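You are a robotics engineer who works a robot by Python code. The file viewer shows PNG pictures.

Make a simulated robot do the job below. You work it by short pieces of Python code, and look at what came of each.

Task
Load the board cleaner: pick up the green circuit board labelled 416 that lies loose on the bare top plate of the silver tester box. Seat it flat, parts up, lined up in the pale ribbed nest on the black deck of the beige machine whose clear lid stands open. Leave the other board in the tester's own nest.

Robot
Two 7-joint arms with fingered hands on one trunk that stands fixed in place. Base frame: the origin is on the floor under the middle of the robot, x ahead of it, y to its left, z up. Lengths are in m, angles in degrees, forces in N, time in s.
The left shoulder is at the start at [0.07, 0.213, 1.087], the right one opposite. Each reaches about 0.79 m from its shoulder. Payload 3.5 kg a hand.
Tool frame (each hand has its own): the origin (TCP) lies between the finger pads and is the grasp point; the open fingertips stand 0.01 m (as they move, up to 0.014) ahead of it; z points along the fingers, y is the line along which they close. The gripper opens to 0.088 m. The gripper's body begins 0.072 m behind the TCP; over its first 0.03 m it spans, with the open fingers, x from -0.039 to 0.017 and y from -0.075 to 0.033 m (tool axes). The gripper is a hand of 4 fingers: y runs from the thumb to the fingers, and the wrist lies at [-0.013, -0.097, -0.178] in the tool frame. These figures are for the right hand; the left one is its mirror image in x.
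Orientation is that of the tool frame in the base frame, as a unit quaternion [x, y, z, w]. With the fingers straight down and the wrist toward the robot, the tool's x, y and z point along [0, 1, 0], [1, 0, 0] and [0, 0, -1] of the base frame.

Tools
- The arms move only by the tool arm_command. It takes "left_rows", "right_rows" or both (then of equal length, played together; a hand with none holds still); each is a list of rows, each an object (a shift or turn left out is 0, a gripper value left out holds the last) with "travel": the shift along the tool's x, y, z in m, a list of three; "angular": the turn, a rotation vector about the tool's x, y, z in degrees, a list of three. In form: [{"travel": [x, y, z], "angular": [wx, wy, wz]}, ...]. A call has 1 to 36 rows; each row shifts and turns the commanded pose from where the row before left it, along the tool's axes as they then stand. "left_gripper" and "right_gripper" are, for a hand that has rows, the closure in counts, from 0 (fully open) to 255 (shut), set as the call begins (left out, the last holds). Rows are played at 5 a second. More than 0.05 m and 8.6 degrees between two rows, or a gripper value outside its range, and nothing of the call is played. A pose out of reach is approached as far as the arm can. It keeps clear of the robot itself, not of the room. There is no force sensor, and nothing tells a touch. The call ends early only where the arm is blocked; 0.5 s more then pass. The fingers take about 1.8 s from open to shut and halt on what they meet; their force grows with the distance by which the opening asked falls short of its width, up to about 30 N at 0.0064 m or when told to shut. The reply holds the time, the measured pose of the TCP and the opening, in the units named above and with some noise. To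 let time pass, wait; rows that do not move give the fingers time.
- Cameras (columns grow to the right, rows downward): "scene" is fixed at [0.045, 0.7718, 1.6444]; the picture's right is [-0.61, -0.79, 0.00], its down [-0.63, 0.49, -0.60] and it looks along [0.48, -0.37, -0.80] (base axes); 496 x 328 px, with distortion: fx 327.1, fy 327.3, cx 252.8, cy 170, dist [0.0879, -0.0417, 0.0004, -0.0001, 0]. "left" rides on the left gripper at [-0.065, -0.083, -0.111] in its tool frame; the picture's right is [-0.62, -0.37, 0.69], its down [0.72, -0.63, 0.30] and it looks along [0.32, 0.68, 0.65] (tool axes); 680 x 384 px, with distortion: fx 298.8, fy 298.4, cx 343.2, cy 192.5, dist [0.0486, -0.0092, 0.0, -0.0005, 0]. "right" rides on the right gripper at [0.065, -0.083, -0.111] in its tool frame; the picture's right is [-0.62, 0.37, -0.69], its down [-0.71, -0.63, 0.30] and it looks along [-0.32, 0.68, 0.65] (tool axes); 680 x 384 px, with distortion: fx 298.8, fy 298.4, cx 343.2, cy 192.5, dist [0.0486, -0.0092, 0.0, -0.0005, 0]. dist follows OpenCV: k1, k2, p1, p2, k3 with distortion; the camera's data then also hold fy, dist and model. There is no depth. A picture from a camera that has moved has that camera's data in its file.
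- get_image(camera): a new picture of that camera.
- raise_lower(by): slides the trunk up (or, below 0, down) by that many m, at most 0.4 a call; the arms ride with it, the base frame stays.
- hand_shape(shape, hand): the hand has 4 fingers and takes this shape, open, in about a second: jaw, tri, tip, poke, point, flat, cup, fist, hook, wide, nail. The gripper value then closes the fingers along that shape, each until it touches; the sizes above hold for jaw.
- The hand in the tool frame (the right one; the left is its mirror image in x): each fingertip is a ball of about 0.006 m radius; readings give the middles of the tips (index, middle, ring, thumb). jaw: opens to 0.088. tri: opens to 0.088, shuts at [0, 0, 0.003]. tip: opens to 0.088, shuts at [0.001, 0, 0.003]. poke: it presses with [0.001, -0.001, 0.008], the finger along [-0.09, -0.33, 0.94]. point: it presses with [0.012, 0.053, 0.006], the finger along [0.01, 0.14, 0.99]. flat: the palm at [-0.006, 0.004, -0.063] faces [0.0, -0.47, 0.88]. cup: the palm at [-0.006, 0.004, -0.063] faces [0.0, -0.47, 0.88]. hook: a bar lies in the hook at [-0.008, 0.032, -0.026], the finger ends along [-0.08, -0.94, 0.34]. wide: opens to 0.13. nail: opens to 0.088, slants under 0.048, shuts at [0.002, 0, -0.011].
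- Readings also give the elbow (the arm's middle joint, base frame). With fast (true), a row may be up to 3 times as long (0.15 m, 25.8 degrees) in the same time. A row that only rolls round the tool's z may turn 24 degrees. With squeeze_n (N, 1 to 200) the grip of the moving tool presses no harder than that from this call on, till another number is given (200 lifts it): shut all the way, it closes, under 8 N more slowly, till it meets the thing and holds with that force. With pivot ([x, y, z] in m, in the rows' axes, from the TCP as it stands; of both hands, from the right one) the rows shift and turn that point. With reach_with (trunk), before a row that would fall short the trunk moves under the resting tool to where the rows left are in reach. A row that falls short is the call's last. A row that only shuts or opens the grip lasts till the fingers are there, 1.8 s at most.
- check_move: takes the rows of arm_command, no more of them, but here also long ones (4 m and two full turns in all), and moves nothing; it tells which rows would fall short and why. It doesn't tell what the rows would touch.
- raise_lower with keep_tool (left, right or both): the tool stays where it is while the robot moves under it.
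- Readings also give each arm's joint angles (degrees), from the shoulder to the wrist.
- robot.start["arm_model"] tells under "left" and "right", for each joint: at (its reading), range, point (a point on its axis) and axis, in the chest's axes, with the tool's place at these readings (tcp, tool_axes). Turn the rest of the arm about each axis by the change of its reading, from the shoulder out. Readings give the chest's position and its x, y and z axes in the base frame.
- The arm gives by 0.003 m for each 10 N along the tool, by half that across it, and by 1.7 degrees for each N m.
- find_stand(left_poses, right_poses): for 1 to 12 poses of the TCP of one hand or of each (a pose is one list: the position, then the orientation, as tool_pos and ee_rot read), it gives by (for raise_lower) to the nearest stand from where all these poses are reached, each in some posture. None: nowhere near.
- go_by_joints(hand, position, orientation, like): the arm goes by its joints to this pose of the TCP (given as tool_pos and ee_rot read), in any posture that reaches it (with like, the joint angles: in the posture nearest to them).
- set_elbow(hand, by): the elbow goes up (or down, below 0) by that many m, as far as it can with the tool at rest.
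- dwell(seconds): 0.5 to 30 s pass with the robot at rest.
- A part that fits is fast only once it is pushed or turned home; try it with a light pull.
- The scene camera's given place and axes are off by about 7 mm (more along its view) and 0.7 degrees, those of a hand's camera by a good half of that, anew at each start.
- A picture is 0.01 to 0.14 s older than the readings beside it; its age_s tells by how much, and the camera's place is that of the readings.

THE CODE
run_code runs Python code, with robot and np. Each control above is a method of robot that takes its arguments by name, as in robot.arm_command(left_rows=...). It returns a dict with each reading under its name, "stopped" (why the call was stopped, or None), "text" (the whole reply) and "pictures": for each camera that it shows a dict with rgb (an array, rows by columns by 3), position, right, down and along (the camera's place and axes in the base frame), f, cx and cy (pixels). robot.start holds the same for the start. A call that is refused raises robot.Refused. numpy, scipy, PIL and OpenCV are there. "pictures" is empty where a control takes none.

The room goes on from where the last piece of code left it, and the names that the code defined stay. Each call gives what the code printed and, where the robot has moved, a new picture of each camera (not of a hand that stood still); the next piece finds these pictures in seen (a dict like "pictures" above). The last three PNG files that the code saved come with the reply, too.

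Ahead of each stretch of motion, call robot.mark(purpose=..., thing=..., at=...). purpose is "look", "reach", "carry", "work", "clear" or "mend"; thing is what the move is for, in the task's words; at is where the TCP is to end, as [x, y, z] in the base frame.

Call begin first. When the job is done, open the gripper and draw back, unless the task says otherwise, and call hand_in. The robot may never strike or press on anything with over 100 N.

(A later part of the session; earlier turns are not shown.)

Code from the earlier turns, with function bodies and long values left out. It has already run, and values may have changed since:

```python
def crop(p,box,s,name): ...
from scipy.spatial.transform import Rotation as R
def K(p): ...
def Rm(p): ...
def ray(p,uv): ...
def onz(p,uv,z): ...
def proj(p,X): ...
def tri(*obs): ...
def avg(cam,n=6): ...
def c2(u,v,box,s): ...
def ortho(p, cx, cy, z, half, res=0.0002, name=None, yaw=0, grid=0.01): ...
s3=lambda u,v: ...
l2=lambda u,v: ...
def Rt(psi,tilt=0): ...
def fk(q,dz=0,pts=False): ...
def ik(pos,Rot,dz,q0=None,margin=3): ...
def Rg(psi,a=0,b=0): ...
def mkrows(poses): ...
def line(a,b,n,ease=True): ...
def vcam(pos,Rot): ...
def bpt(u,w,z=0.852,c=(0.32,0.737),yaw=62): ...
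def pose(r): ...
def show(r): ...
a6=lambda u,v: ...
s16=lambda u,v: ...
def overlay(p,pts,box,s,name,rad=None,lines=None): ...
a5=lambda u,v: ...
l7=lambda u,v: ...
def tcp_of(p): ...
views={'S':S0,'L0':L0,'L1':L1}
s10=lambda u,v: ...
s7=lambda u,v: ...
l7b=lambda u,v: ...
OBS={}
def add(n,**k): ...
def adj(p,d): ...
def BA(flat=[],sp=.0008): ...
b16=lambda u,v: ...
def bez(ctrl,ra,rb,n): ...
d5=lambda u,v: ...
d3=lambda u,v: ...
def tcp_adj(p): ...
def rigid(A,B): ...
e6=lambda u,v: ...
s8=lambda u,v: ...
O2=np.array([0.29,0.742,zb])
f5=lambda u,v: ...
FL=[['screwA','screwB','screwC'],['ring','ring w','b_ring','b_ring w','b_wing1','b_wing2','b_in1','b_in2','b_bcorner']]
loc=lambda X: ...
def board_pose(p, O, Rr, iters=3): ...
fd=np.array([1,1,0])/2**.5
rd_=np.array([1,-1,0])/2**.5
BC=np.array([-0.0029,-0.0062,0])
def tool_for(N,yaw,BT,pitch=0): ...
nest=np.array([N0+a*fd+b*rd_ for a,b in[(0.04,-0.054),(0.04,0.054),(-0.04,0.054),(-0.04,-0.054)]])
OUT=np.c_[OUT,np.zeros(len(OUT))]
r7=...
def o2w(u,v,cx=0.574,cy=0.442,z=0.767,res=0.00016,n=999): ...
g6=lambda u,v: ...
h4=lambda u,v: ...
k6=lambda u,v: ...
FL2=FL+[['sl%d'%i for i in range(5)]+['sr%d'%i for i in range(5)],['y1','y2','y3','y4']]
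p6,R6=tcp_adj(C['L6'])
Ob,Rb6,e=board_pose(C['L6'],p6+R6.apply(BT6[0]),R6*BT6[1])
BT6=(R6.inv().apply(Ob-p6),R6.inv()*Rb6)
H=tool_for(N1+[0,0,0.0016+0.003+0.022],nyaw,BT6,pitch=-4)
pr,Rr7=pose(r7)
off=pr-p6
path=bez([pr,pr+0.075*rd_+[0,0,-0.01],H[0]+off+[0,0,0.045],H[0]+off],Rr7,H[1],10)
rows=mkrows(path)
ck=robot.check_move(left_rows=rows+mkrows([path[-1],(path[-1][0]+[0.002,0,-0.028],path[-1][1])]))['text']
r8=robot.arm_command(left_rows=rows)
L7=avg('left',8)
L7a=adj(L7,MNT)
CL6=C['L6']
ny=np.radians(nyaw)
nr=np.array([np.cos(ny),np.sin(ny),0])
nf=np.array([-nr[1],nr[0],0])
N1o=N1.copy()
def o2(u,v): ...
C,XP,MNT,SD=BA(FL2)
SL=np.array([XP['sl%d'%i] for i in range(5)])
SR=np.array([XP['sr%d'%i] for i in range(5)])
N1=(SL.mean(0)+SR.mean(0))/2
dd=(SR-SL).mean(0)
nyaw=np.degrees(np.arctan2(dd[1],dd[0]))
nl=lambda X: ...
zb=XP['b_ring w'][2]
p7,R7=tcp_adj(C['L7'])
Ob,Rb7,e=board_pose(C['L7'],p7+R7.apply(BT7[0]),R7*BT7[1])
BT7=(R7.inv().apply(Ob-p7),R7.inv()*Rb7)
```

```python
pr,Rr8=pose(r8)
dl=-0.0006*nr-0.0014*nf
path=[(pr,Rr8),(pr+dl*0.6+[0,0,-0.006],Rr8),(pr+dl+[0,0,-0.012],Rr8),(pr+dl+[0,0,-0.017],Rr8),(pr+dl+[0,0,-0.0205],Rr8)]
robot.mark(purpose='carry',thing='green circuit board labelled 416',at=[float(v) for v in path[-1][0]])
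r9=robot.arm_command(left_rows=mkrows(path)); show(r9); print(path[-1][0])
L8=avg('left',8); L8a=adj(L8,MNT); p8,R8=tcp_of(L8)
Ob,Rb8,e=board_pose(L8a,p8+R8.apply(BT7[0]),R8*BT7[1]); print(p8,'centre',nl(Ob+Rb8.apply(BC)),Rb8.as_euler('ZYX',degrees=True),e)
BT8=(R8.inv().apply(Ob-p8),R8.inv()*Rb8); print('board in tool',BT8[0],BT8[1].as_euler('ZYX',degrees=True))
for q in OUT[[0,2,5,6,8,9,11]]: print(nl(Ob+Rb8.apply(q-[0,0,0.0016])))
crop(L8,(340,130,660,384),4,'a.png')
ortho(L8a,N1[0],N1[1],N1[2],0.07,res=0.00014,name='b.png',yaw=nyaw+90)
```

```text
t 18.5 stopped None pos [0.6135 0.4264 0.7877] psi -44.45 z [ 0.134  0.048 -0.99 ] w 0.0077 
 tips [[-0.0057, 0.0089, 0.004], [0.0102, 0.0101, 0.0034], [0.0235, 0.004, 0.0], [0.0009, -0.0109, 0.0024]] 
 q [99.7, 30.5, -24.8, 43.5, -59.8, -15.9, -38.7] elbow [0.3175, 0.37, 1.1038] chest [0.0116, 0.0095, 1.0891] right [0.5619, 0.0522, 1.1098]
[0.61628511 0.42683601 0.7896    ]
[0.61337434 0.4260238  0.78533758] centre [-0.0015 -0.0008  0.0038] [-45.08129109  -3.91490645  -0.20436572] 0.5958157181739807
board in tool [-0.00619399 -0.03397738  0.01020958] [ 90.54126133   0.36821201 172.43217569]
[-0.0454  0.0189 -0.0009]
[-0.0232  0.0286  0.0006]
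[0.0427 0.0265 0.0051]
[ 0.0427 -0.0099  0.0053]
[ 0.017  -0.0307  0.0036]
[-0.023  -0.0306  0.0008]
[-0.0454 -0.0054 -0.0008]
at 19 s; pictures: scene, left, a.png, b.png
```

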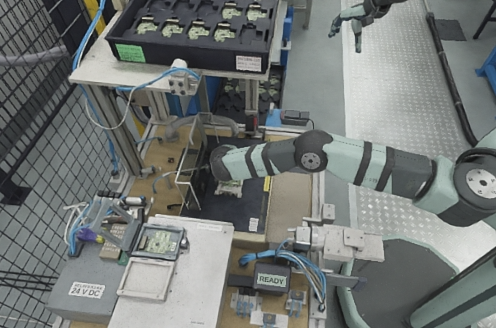

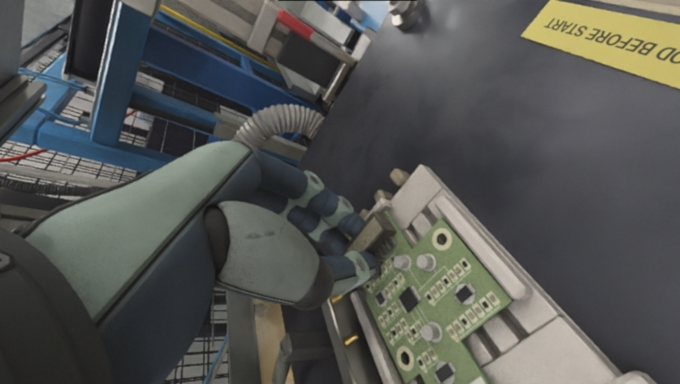

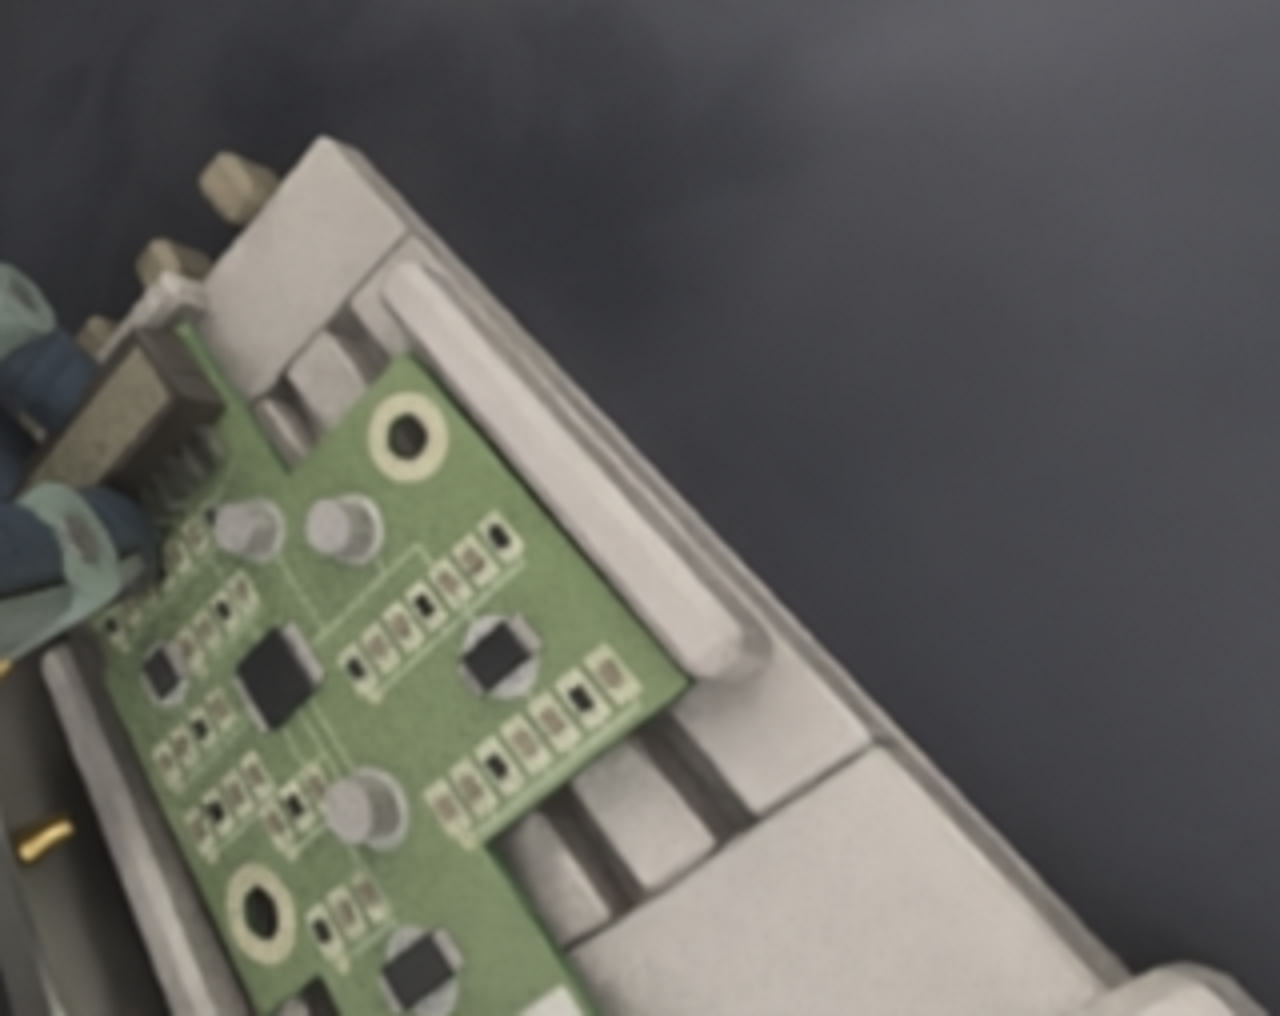

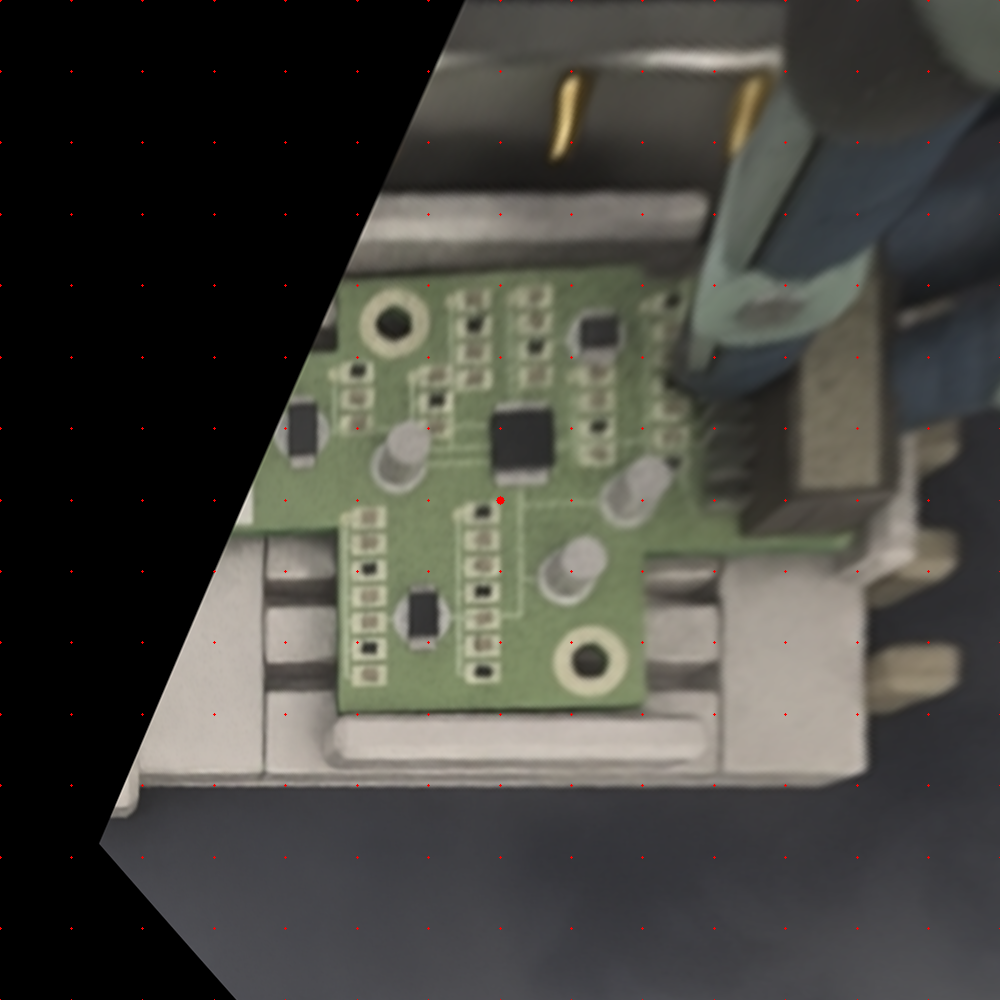

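```python
pr,Rr9=pose(r9)
Rn=R.from_rotvec(nf*np.radians(0.7))*Rr9
print((R.from_rotvec(nf*np.radians(0.7))).apply(-0.08*nr))
tg=pr+0.0004*nr+0.0003*nf+[0,0,-0.0018]
robot.mark(purpose='carry',thing='green circuit board labelled 416',at=[float(v) for v in tg])
r10=robot.arm_command(left_rows=mkrows(line((pr,Rr9),(tg,Rn),2,False))); show(r10)
L9=avg('left',6); L9a=adj(L9,MNT); p9,R9=tcp_of(L9)
Ob,Rb9,e=board_pose(L9a,p9+R9.apply(BT8[0]),R9*BT8[1]); print(p9,'centre',nl(Ob+Rb9.apply(BC)),Rb9.as_euler('ZYX',degrees=True),e)
cen=nl(Ob+Rb9.apply(BC))
ortho(L9a,N1[0],N1[1],N1[2],0.07,res=0.00014,name='a.png',yaw=nyaw+90)
if abs(cen[0])<0.003 and abs(cen[1])<0.0022 and cen[2]<0.0055:
    robot.mark(purpose='clear',thing='green circuit board labelled 416',at=[float(v) for v in tg])
    r11=robot.arm_command(left_rows=[{'travel':[0,0,0]}],left_gripper=197); show(r11)
    L10=avg('left',8); L10a=adj(L10,MNT)
    Ob,Rb10,e=board_pose(L10a,Ob-[0,0,0.002],R.from_euler('z',nyaw,degrees=True)); print('centre',nl(Ob+Rb10.apply(BC)),Rb10.as_euler('ZYX',degrees=True),e)
    crop(L10,(340,130,660,384),4,'b.png')
    ortho(L10a,N1[0],N1[1],N1[2],0.07,res=0.00014,name='c.png',yaw=nyaw+90)
```

```text
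[-0.05649668  0.05663189  0.00097736]
t 19.3 stopped None pos [0.615  0.4265 0.7858] psi -44.78 z [ 0.127  0.053 -0.99 ] w 0.0077 
 tips [[-0.0057, 0.0089, 0.004], [0.0089, 0.0104, 0.003], [0.0235, 0.004, 0.0], [0.0009, -0.0109, 0.0024]] 
 q [98.4, 30.8, -23.7, 40.9, -59.7, -17.4, -37.8] elbow [0.3197, 0.3714, 1.0985] chest [0.0114, 0.0095, 1.0891] right [0.5617, 0.0521, 1.11]
[0.61619085 0.42632581 0.78529319] centre [0.0001 0.0014 0.0042] [-45.38373931  -3.29125358  -0.52736268] 0.5730793476104736
t 21.5 stopped None pos [0.6152 0.4265 0.7856] psi -44.93 z [ 0.128  0.051 -0.99 ] w 0.0201 
 tips [[-0.0041, 0.0173, 0.0026], [0.0086, 0.0153, 0.0043], [0.0227, 0.0172, 0.0006], [0.0002, -0.0171, 0.003]] 
 q [98.7, 30.7, -24.1, 41.6, -59.7, -17.0, -38.2] elbow [0.3191, 0.3728, 1.0955] chest [0.0116, 0.0093, 1.0891] right [0.5619, 0.052, 1.1099]
centre [-0.0019  0.0036  0.0021] [-47.23225233  -0.05911905   0.43223546] 0.61497962474823
at 21 s; pictures: scene, left, a.png, b.png, c.png
```

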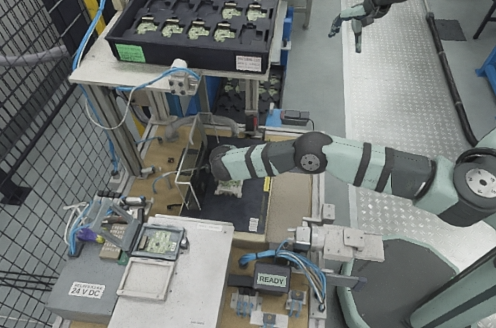

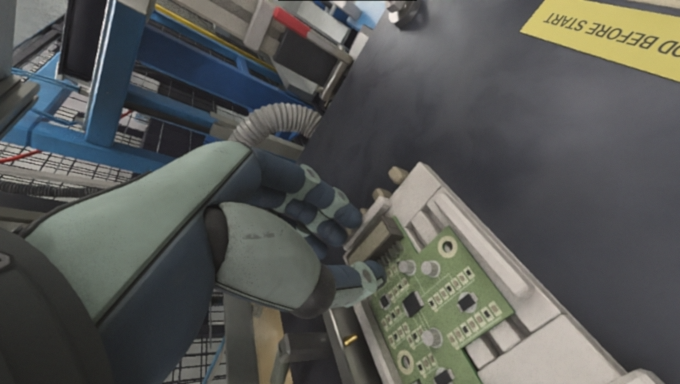

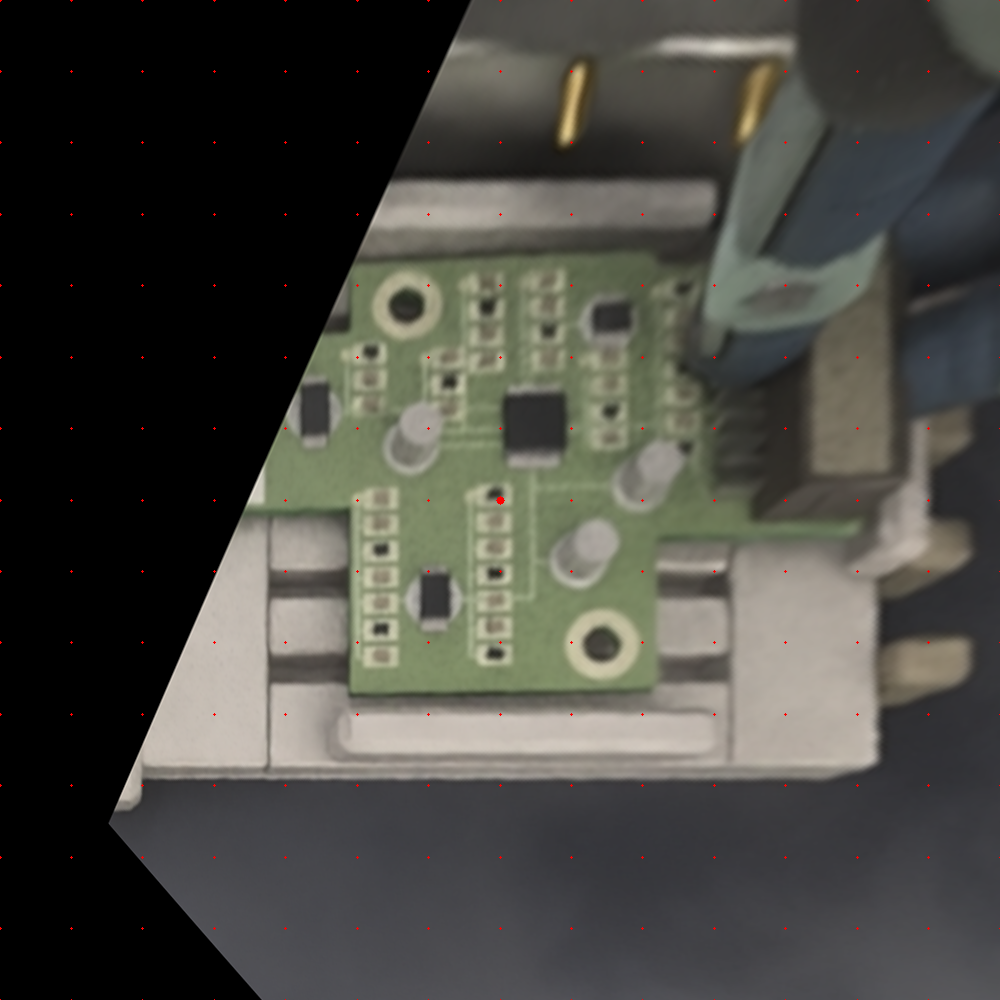

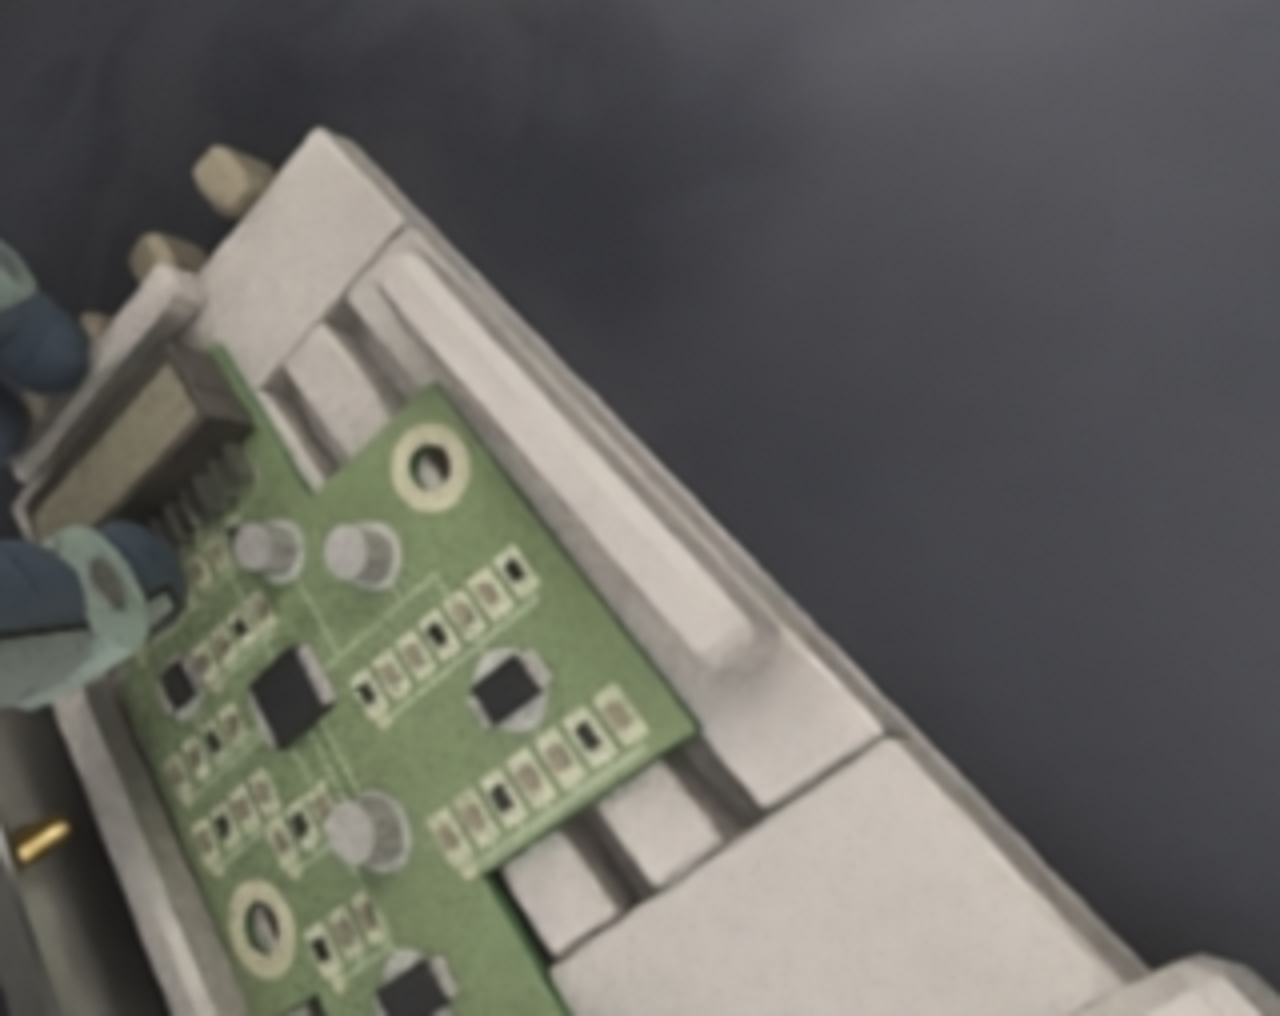

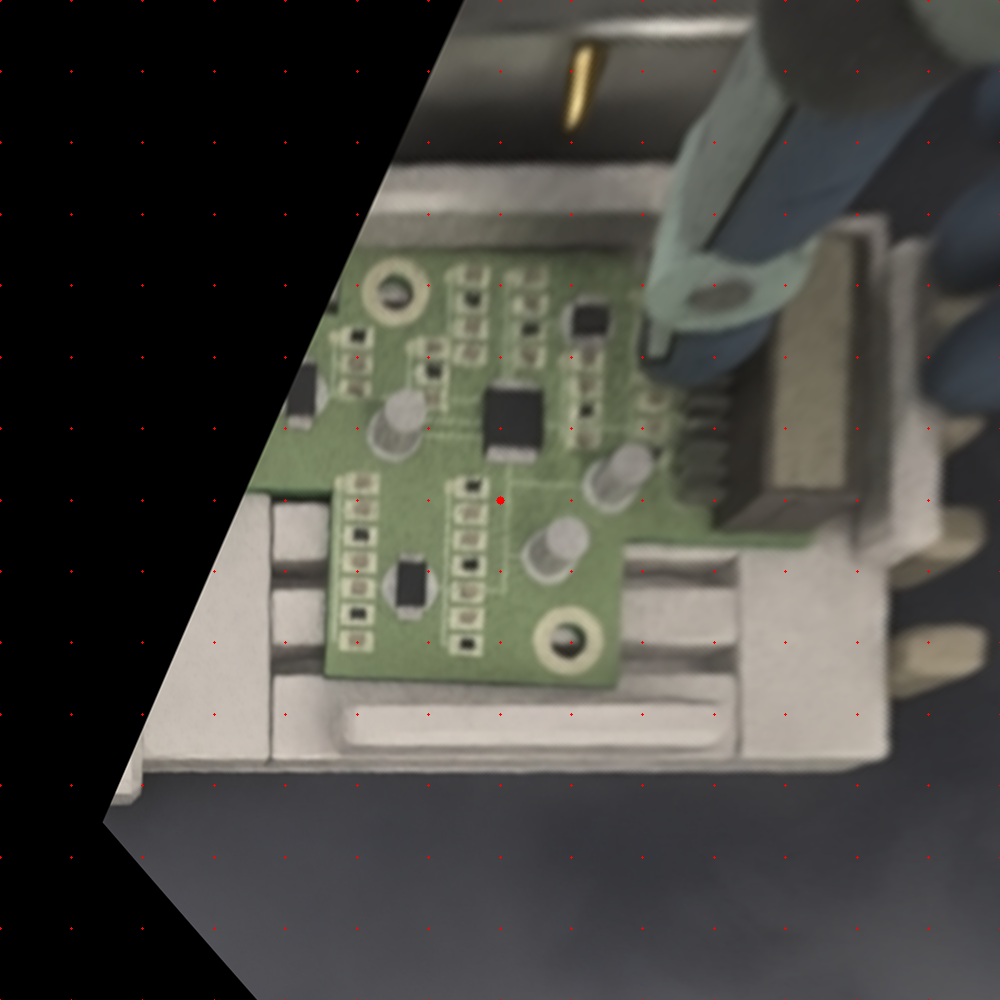

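```python
pr,Rr11=pose(r11)
E=N1-0.05*nf-0.06*nr;E[2]=0.925
RE=Rg(-25,0,8)
print(E,proj(vcam(E,RE),nest).round())
path=bez([pr,pr+[0,0,0.07],pr+[0,0,0.12]-0.03*nf-0.02*nr,E],Rr11,RE,10)
rows=mkrows(path); print([np.round(p[0],3).tolist() for p in path[:4]])
ck=robot.check_move(left_rows=rows)['text']; print(ck)
if ck.startswith('every row'):
    robot.mark(purpose='clear',thing='green circuit board labelled 416',at=[float(v) for v in E])
    r12=robot.arm_command(left_rows=rows,left_gripper=0); show(r12)
    L11=avg('left',8); S11=avg('scene',6); L11a=adj(L11,MNT)
    Ob2,Rb11,e=board_pose(L11a,Ob,Rb10); print('centre',nl(Ob2+Rb11.apply(BC)),Rb11.as_euler('ZYX',degrees=True),e)
    c=proj(L11a,N1)[0].astype(int); crop(L11,(c[0]-85,c[1]-85,c[0]+85,c[1]+85),6,'a.png')
    ortho(L11a,N1[0],N1[1],N1[2],0.07,res=0.00014,name='b.png',yaw=nyaw+90)
    crop(S11,(0,0,496,328),3,'c.png')
```

```text
[0.50373134 0.4502228  0.925     ] [[415. 288.]
 [388. 197.]
 [443. 160.]
 [487. 261.]]
[[0.615, 0.426, 0.786], [0.615, 0.426, 0.798], [0.613, 0.426, 0.815], [0.608, 0.426, 0.835]]
every row is in reach
left fingertips at the last pose, as now bent (base frame): [[0.516, 0.436, 0.921], [0.521, 0.449, 0.922], [0.528, 0.461, 0.928], [0.488, 0.455, 0.922]]
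t 24.0 stopped None pos [0.5031 0.4492 0.9228] psi -24.38 z [ 0.058  0.142 -0.988] w 0.0876 
 tips [[-0.0055, 0.0485, 0.0017], [0.0085, 0.0507, 0.0025], [0.0228, 0.0491, 0.0012], [0.0003, -0.0496, 0.0008]] 
 q [136.0, 11.6, -54.0, 97.9, -58.8, -5.7, -42.5] elbow [0.2811, 0.2945, 1.275] chest [0.0117, 0.0097, 1.0881] right [0.5618, 0.052, 1.1099]
centre [-0.0004  0.0047 -0.0011] [-47.61180886  -0.96897802   0.57485414] 1.0515732765197754
at 24 s; pictures: scene, left, a.png, b.png, c.png
```

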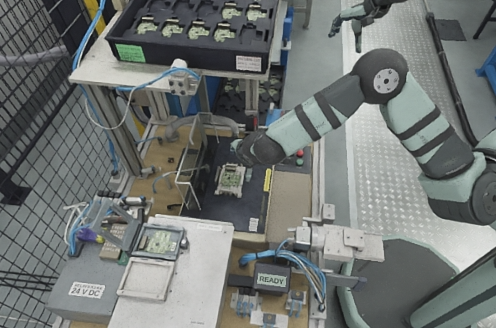

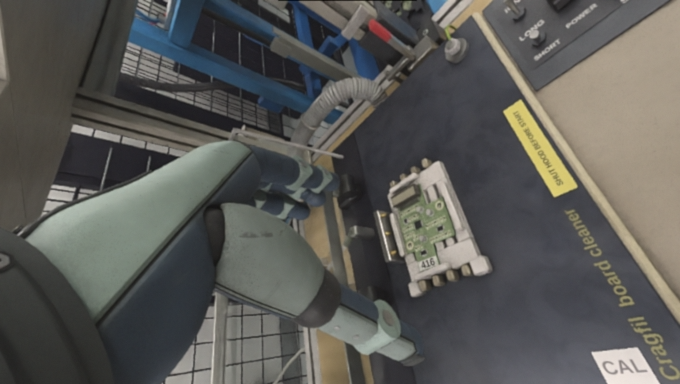

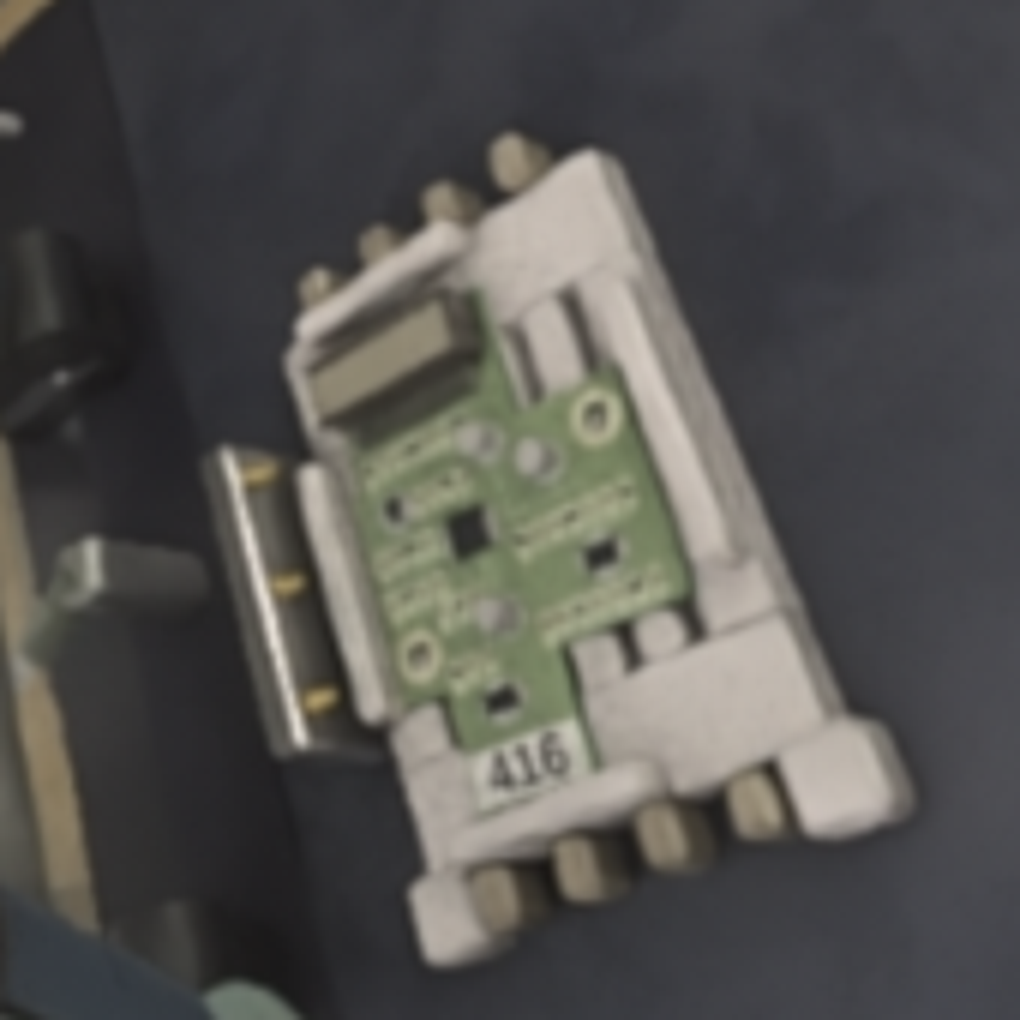

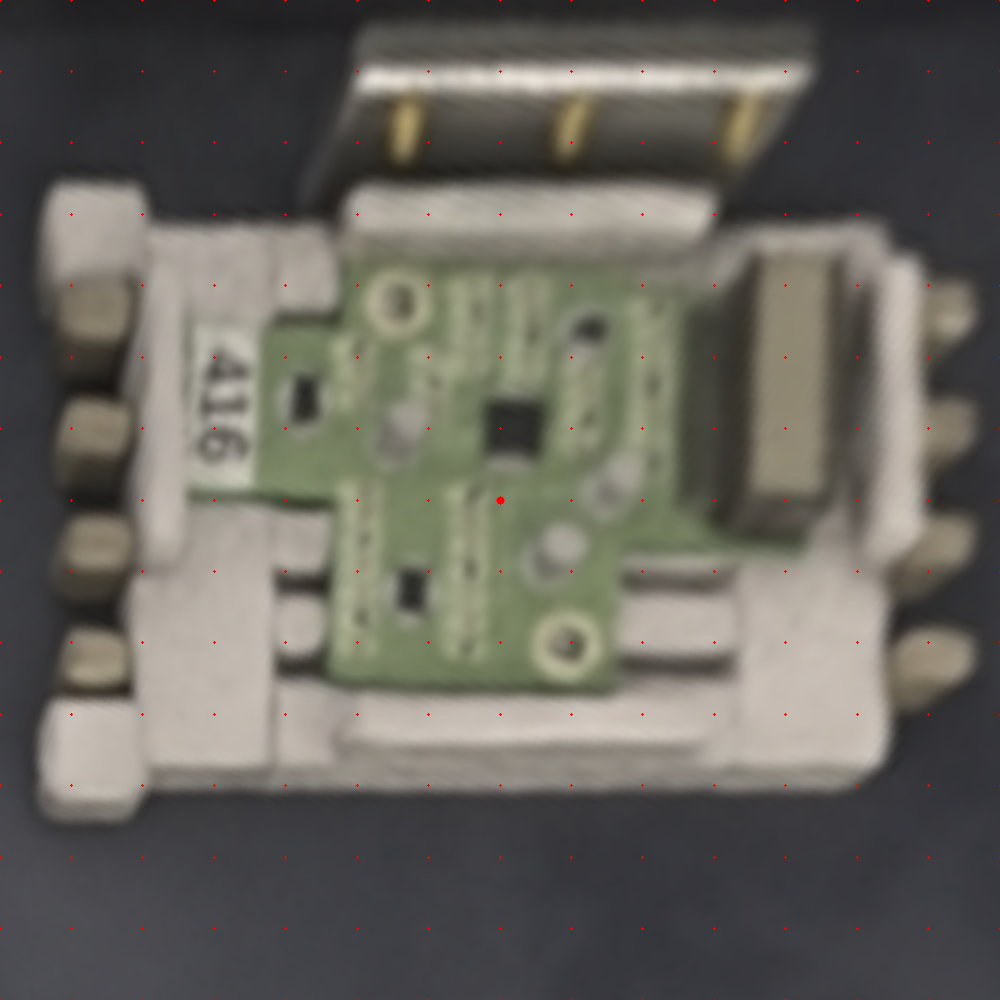

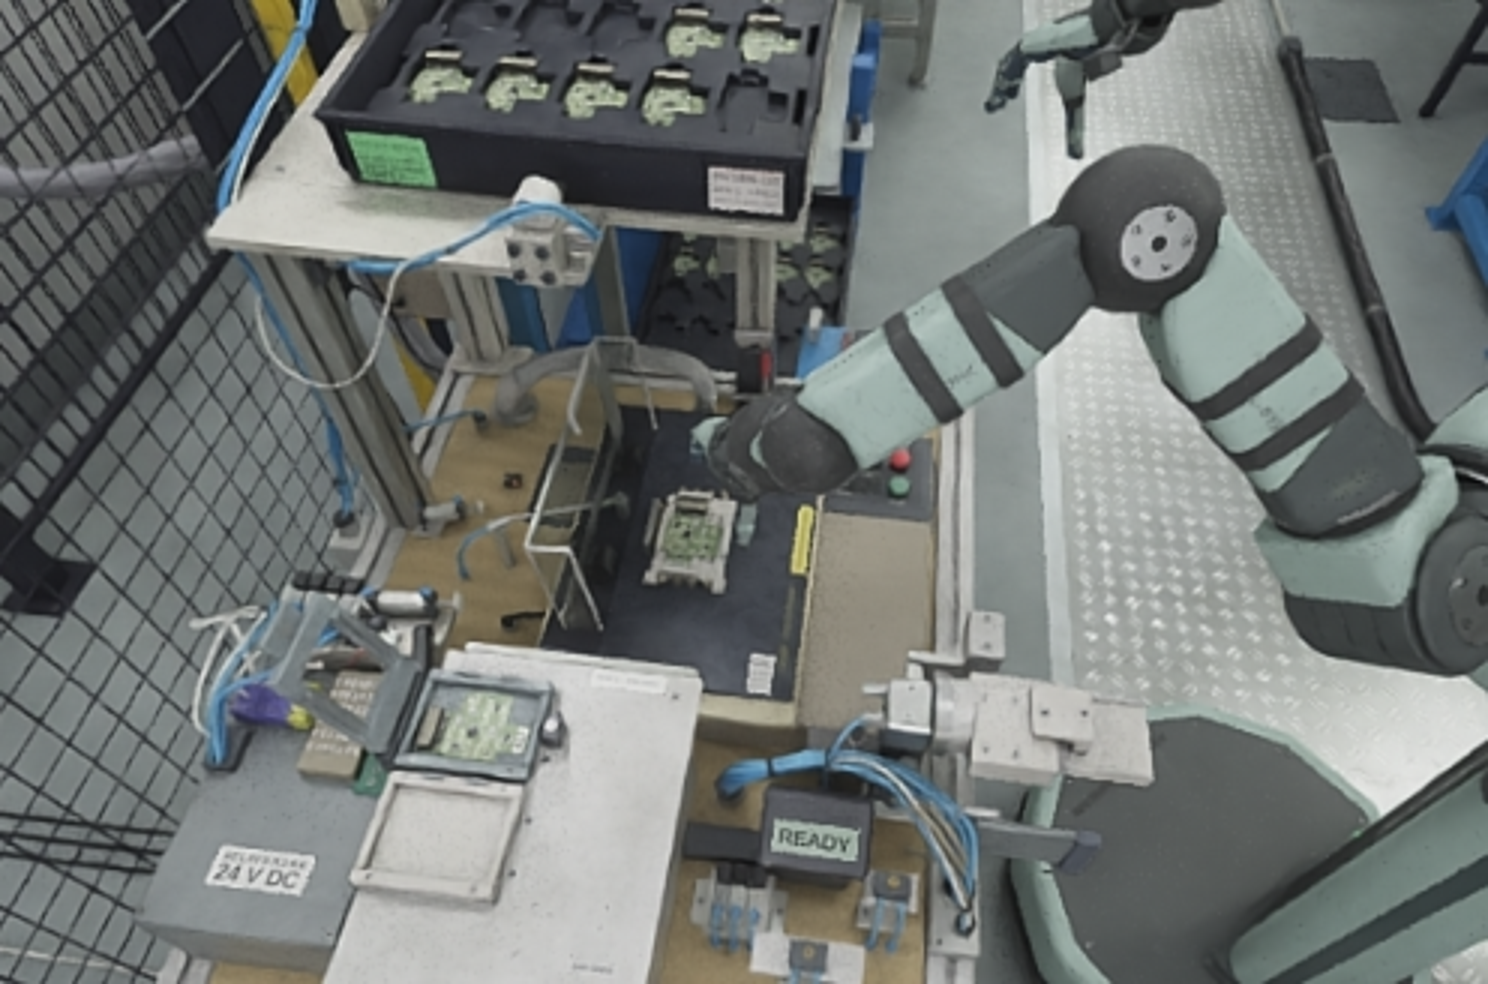

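Request:
hand_in()

```text
Handed in.
```

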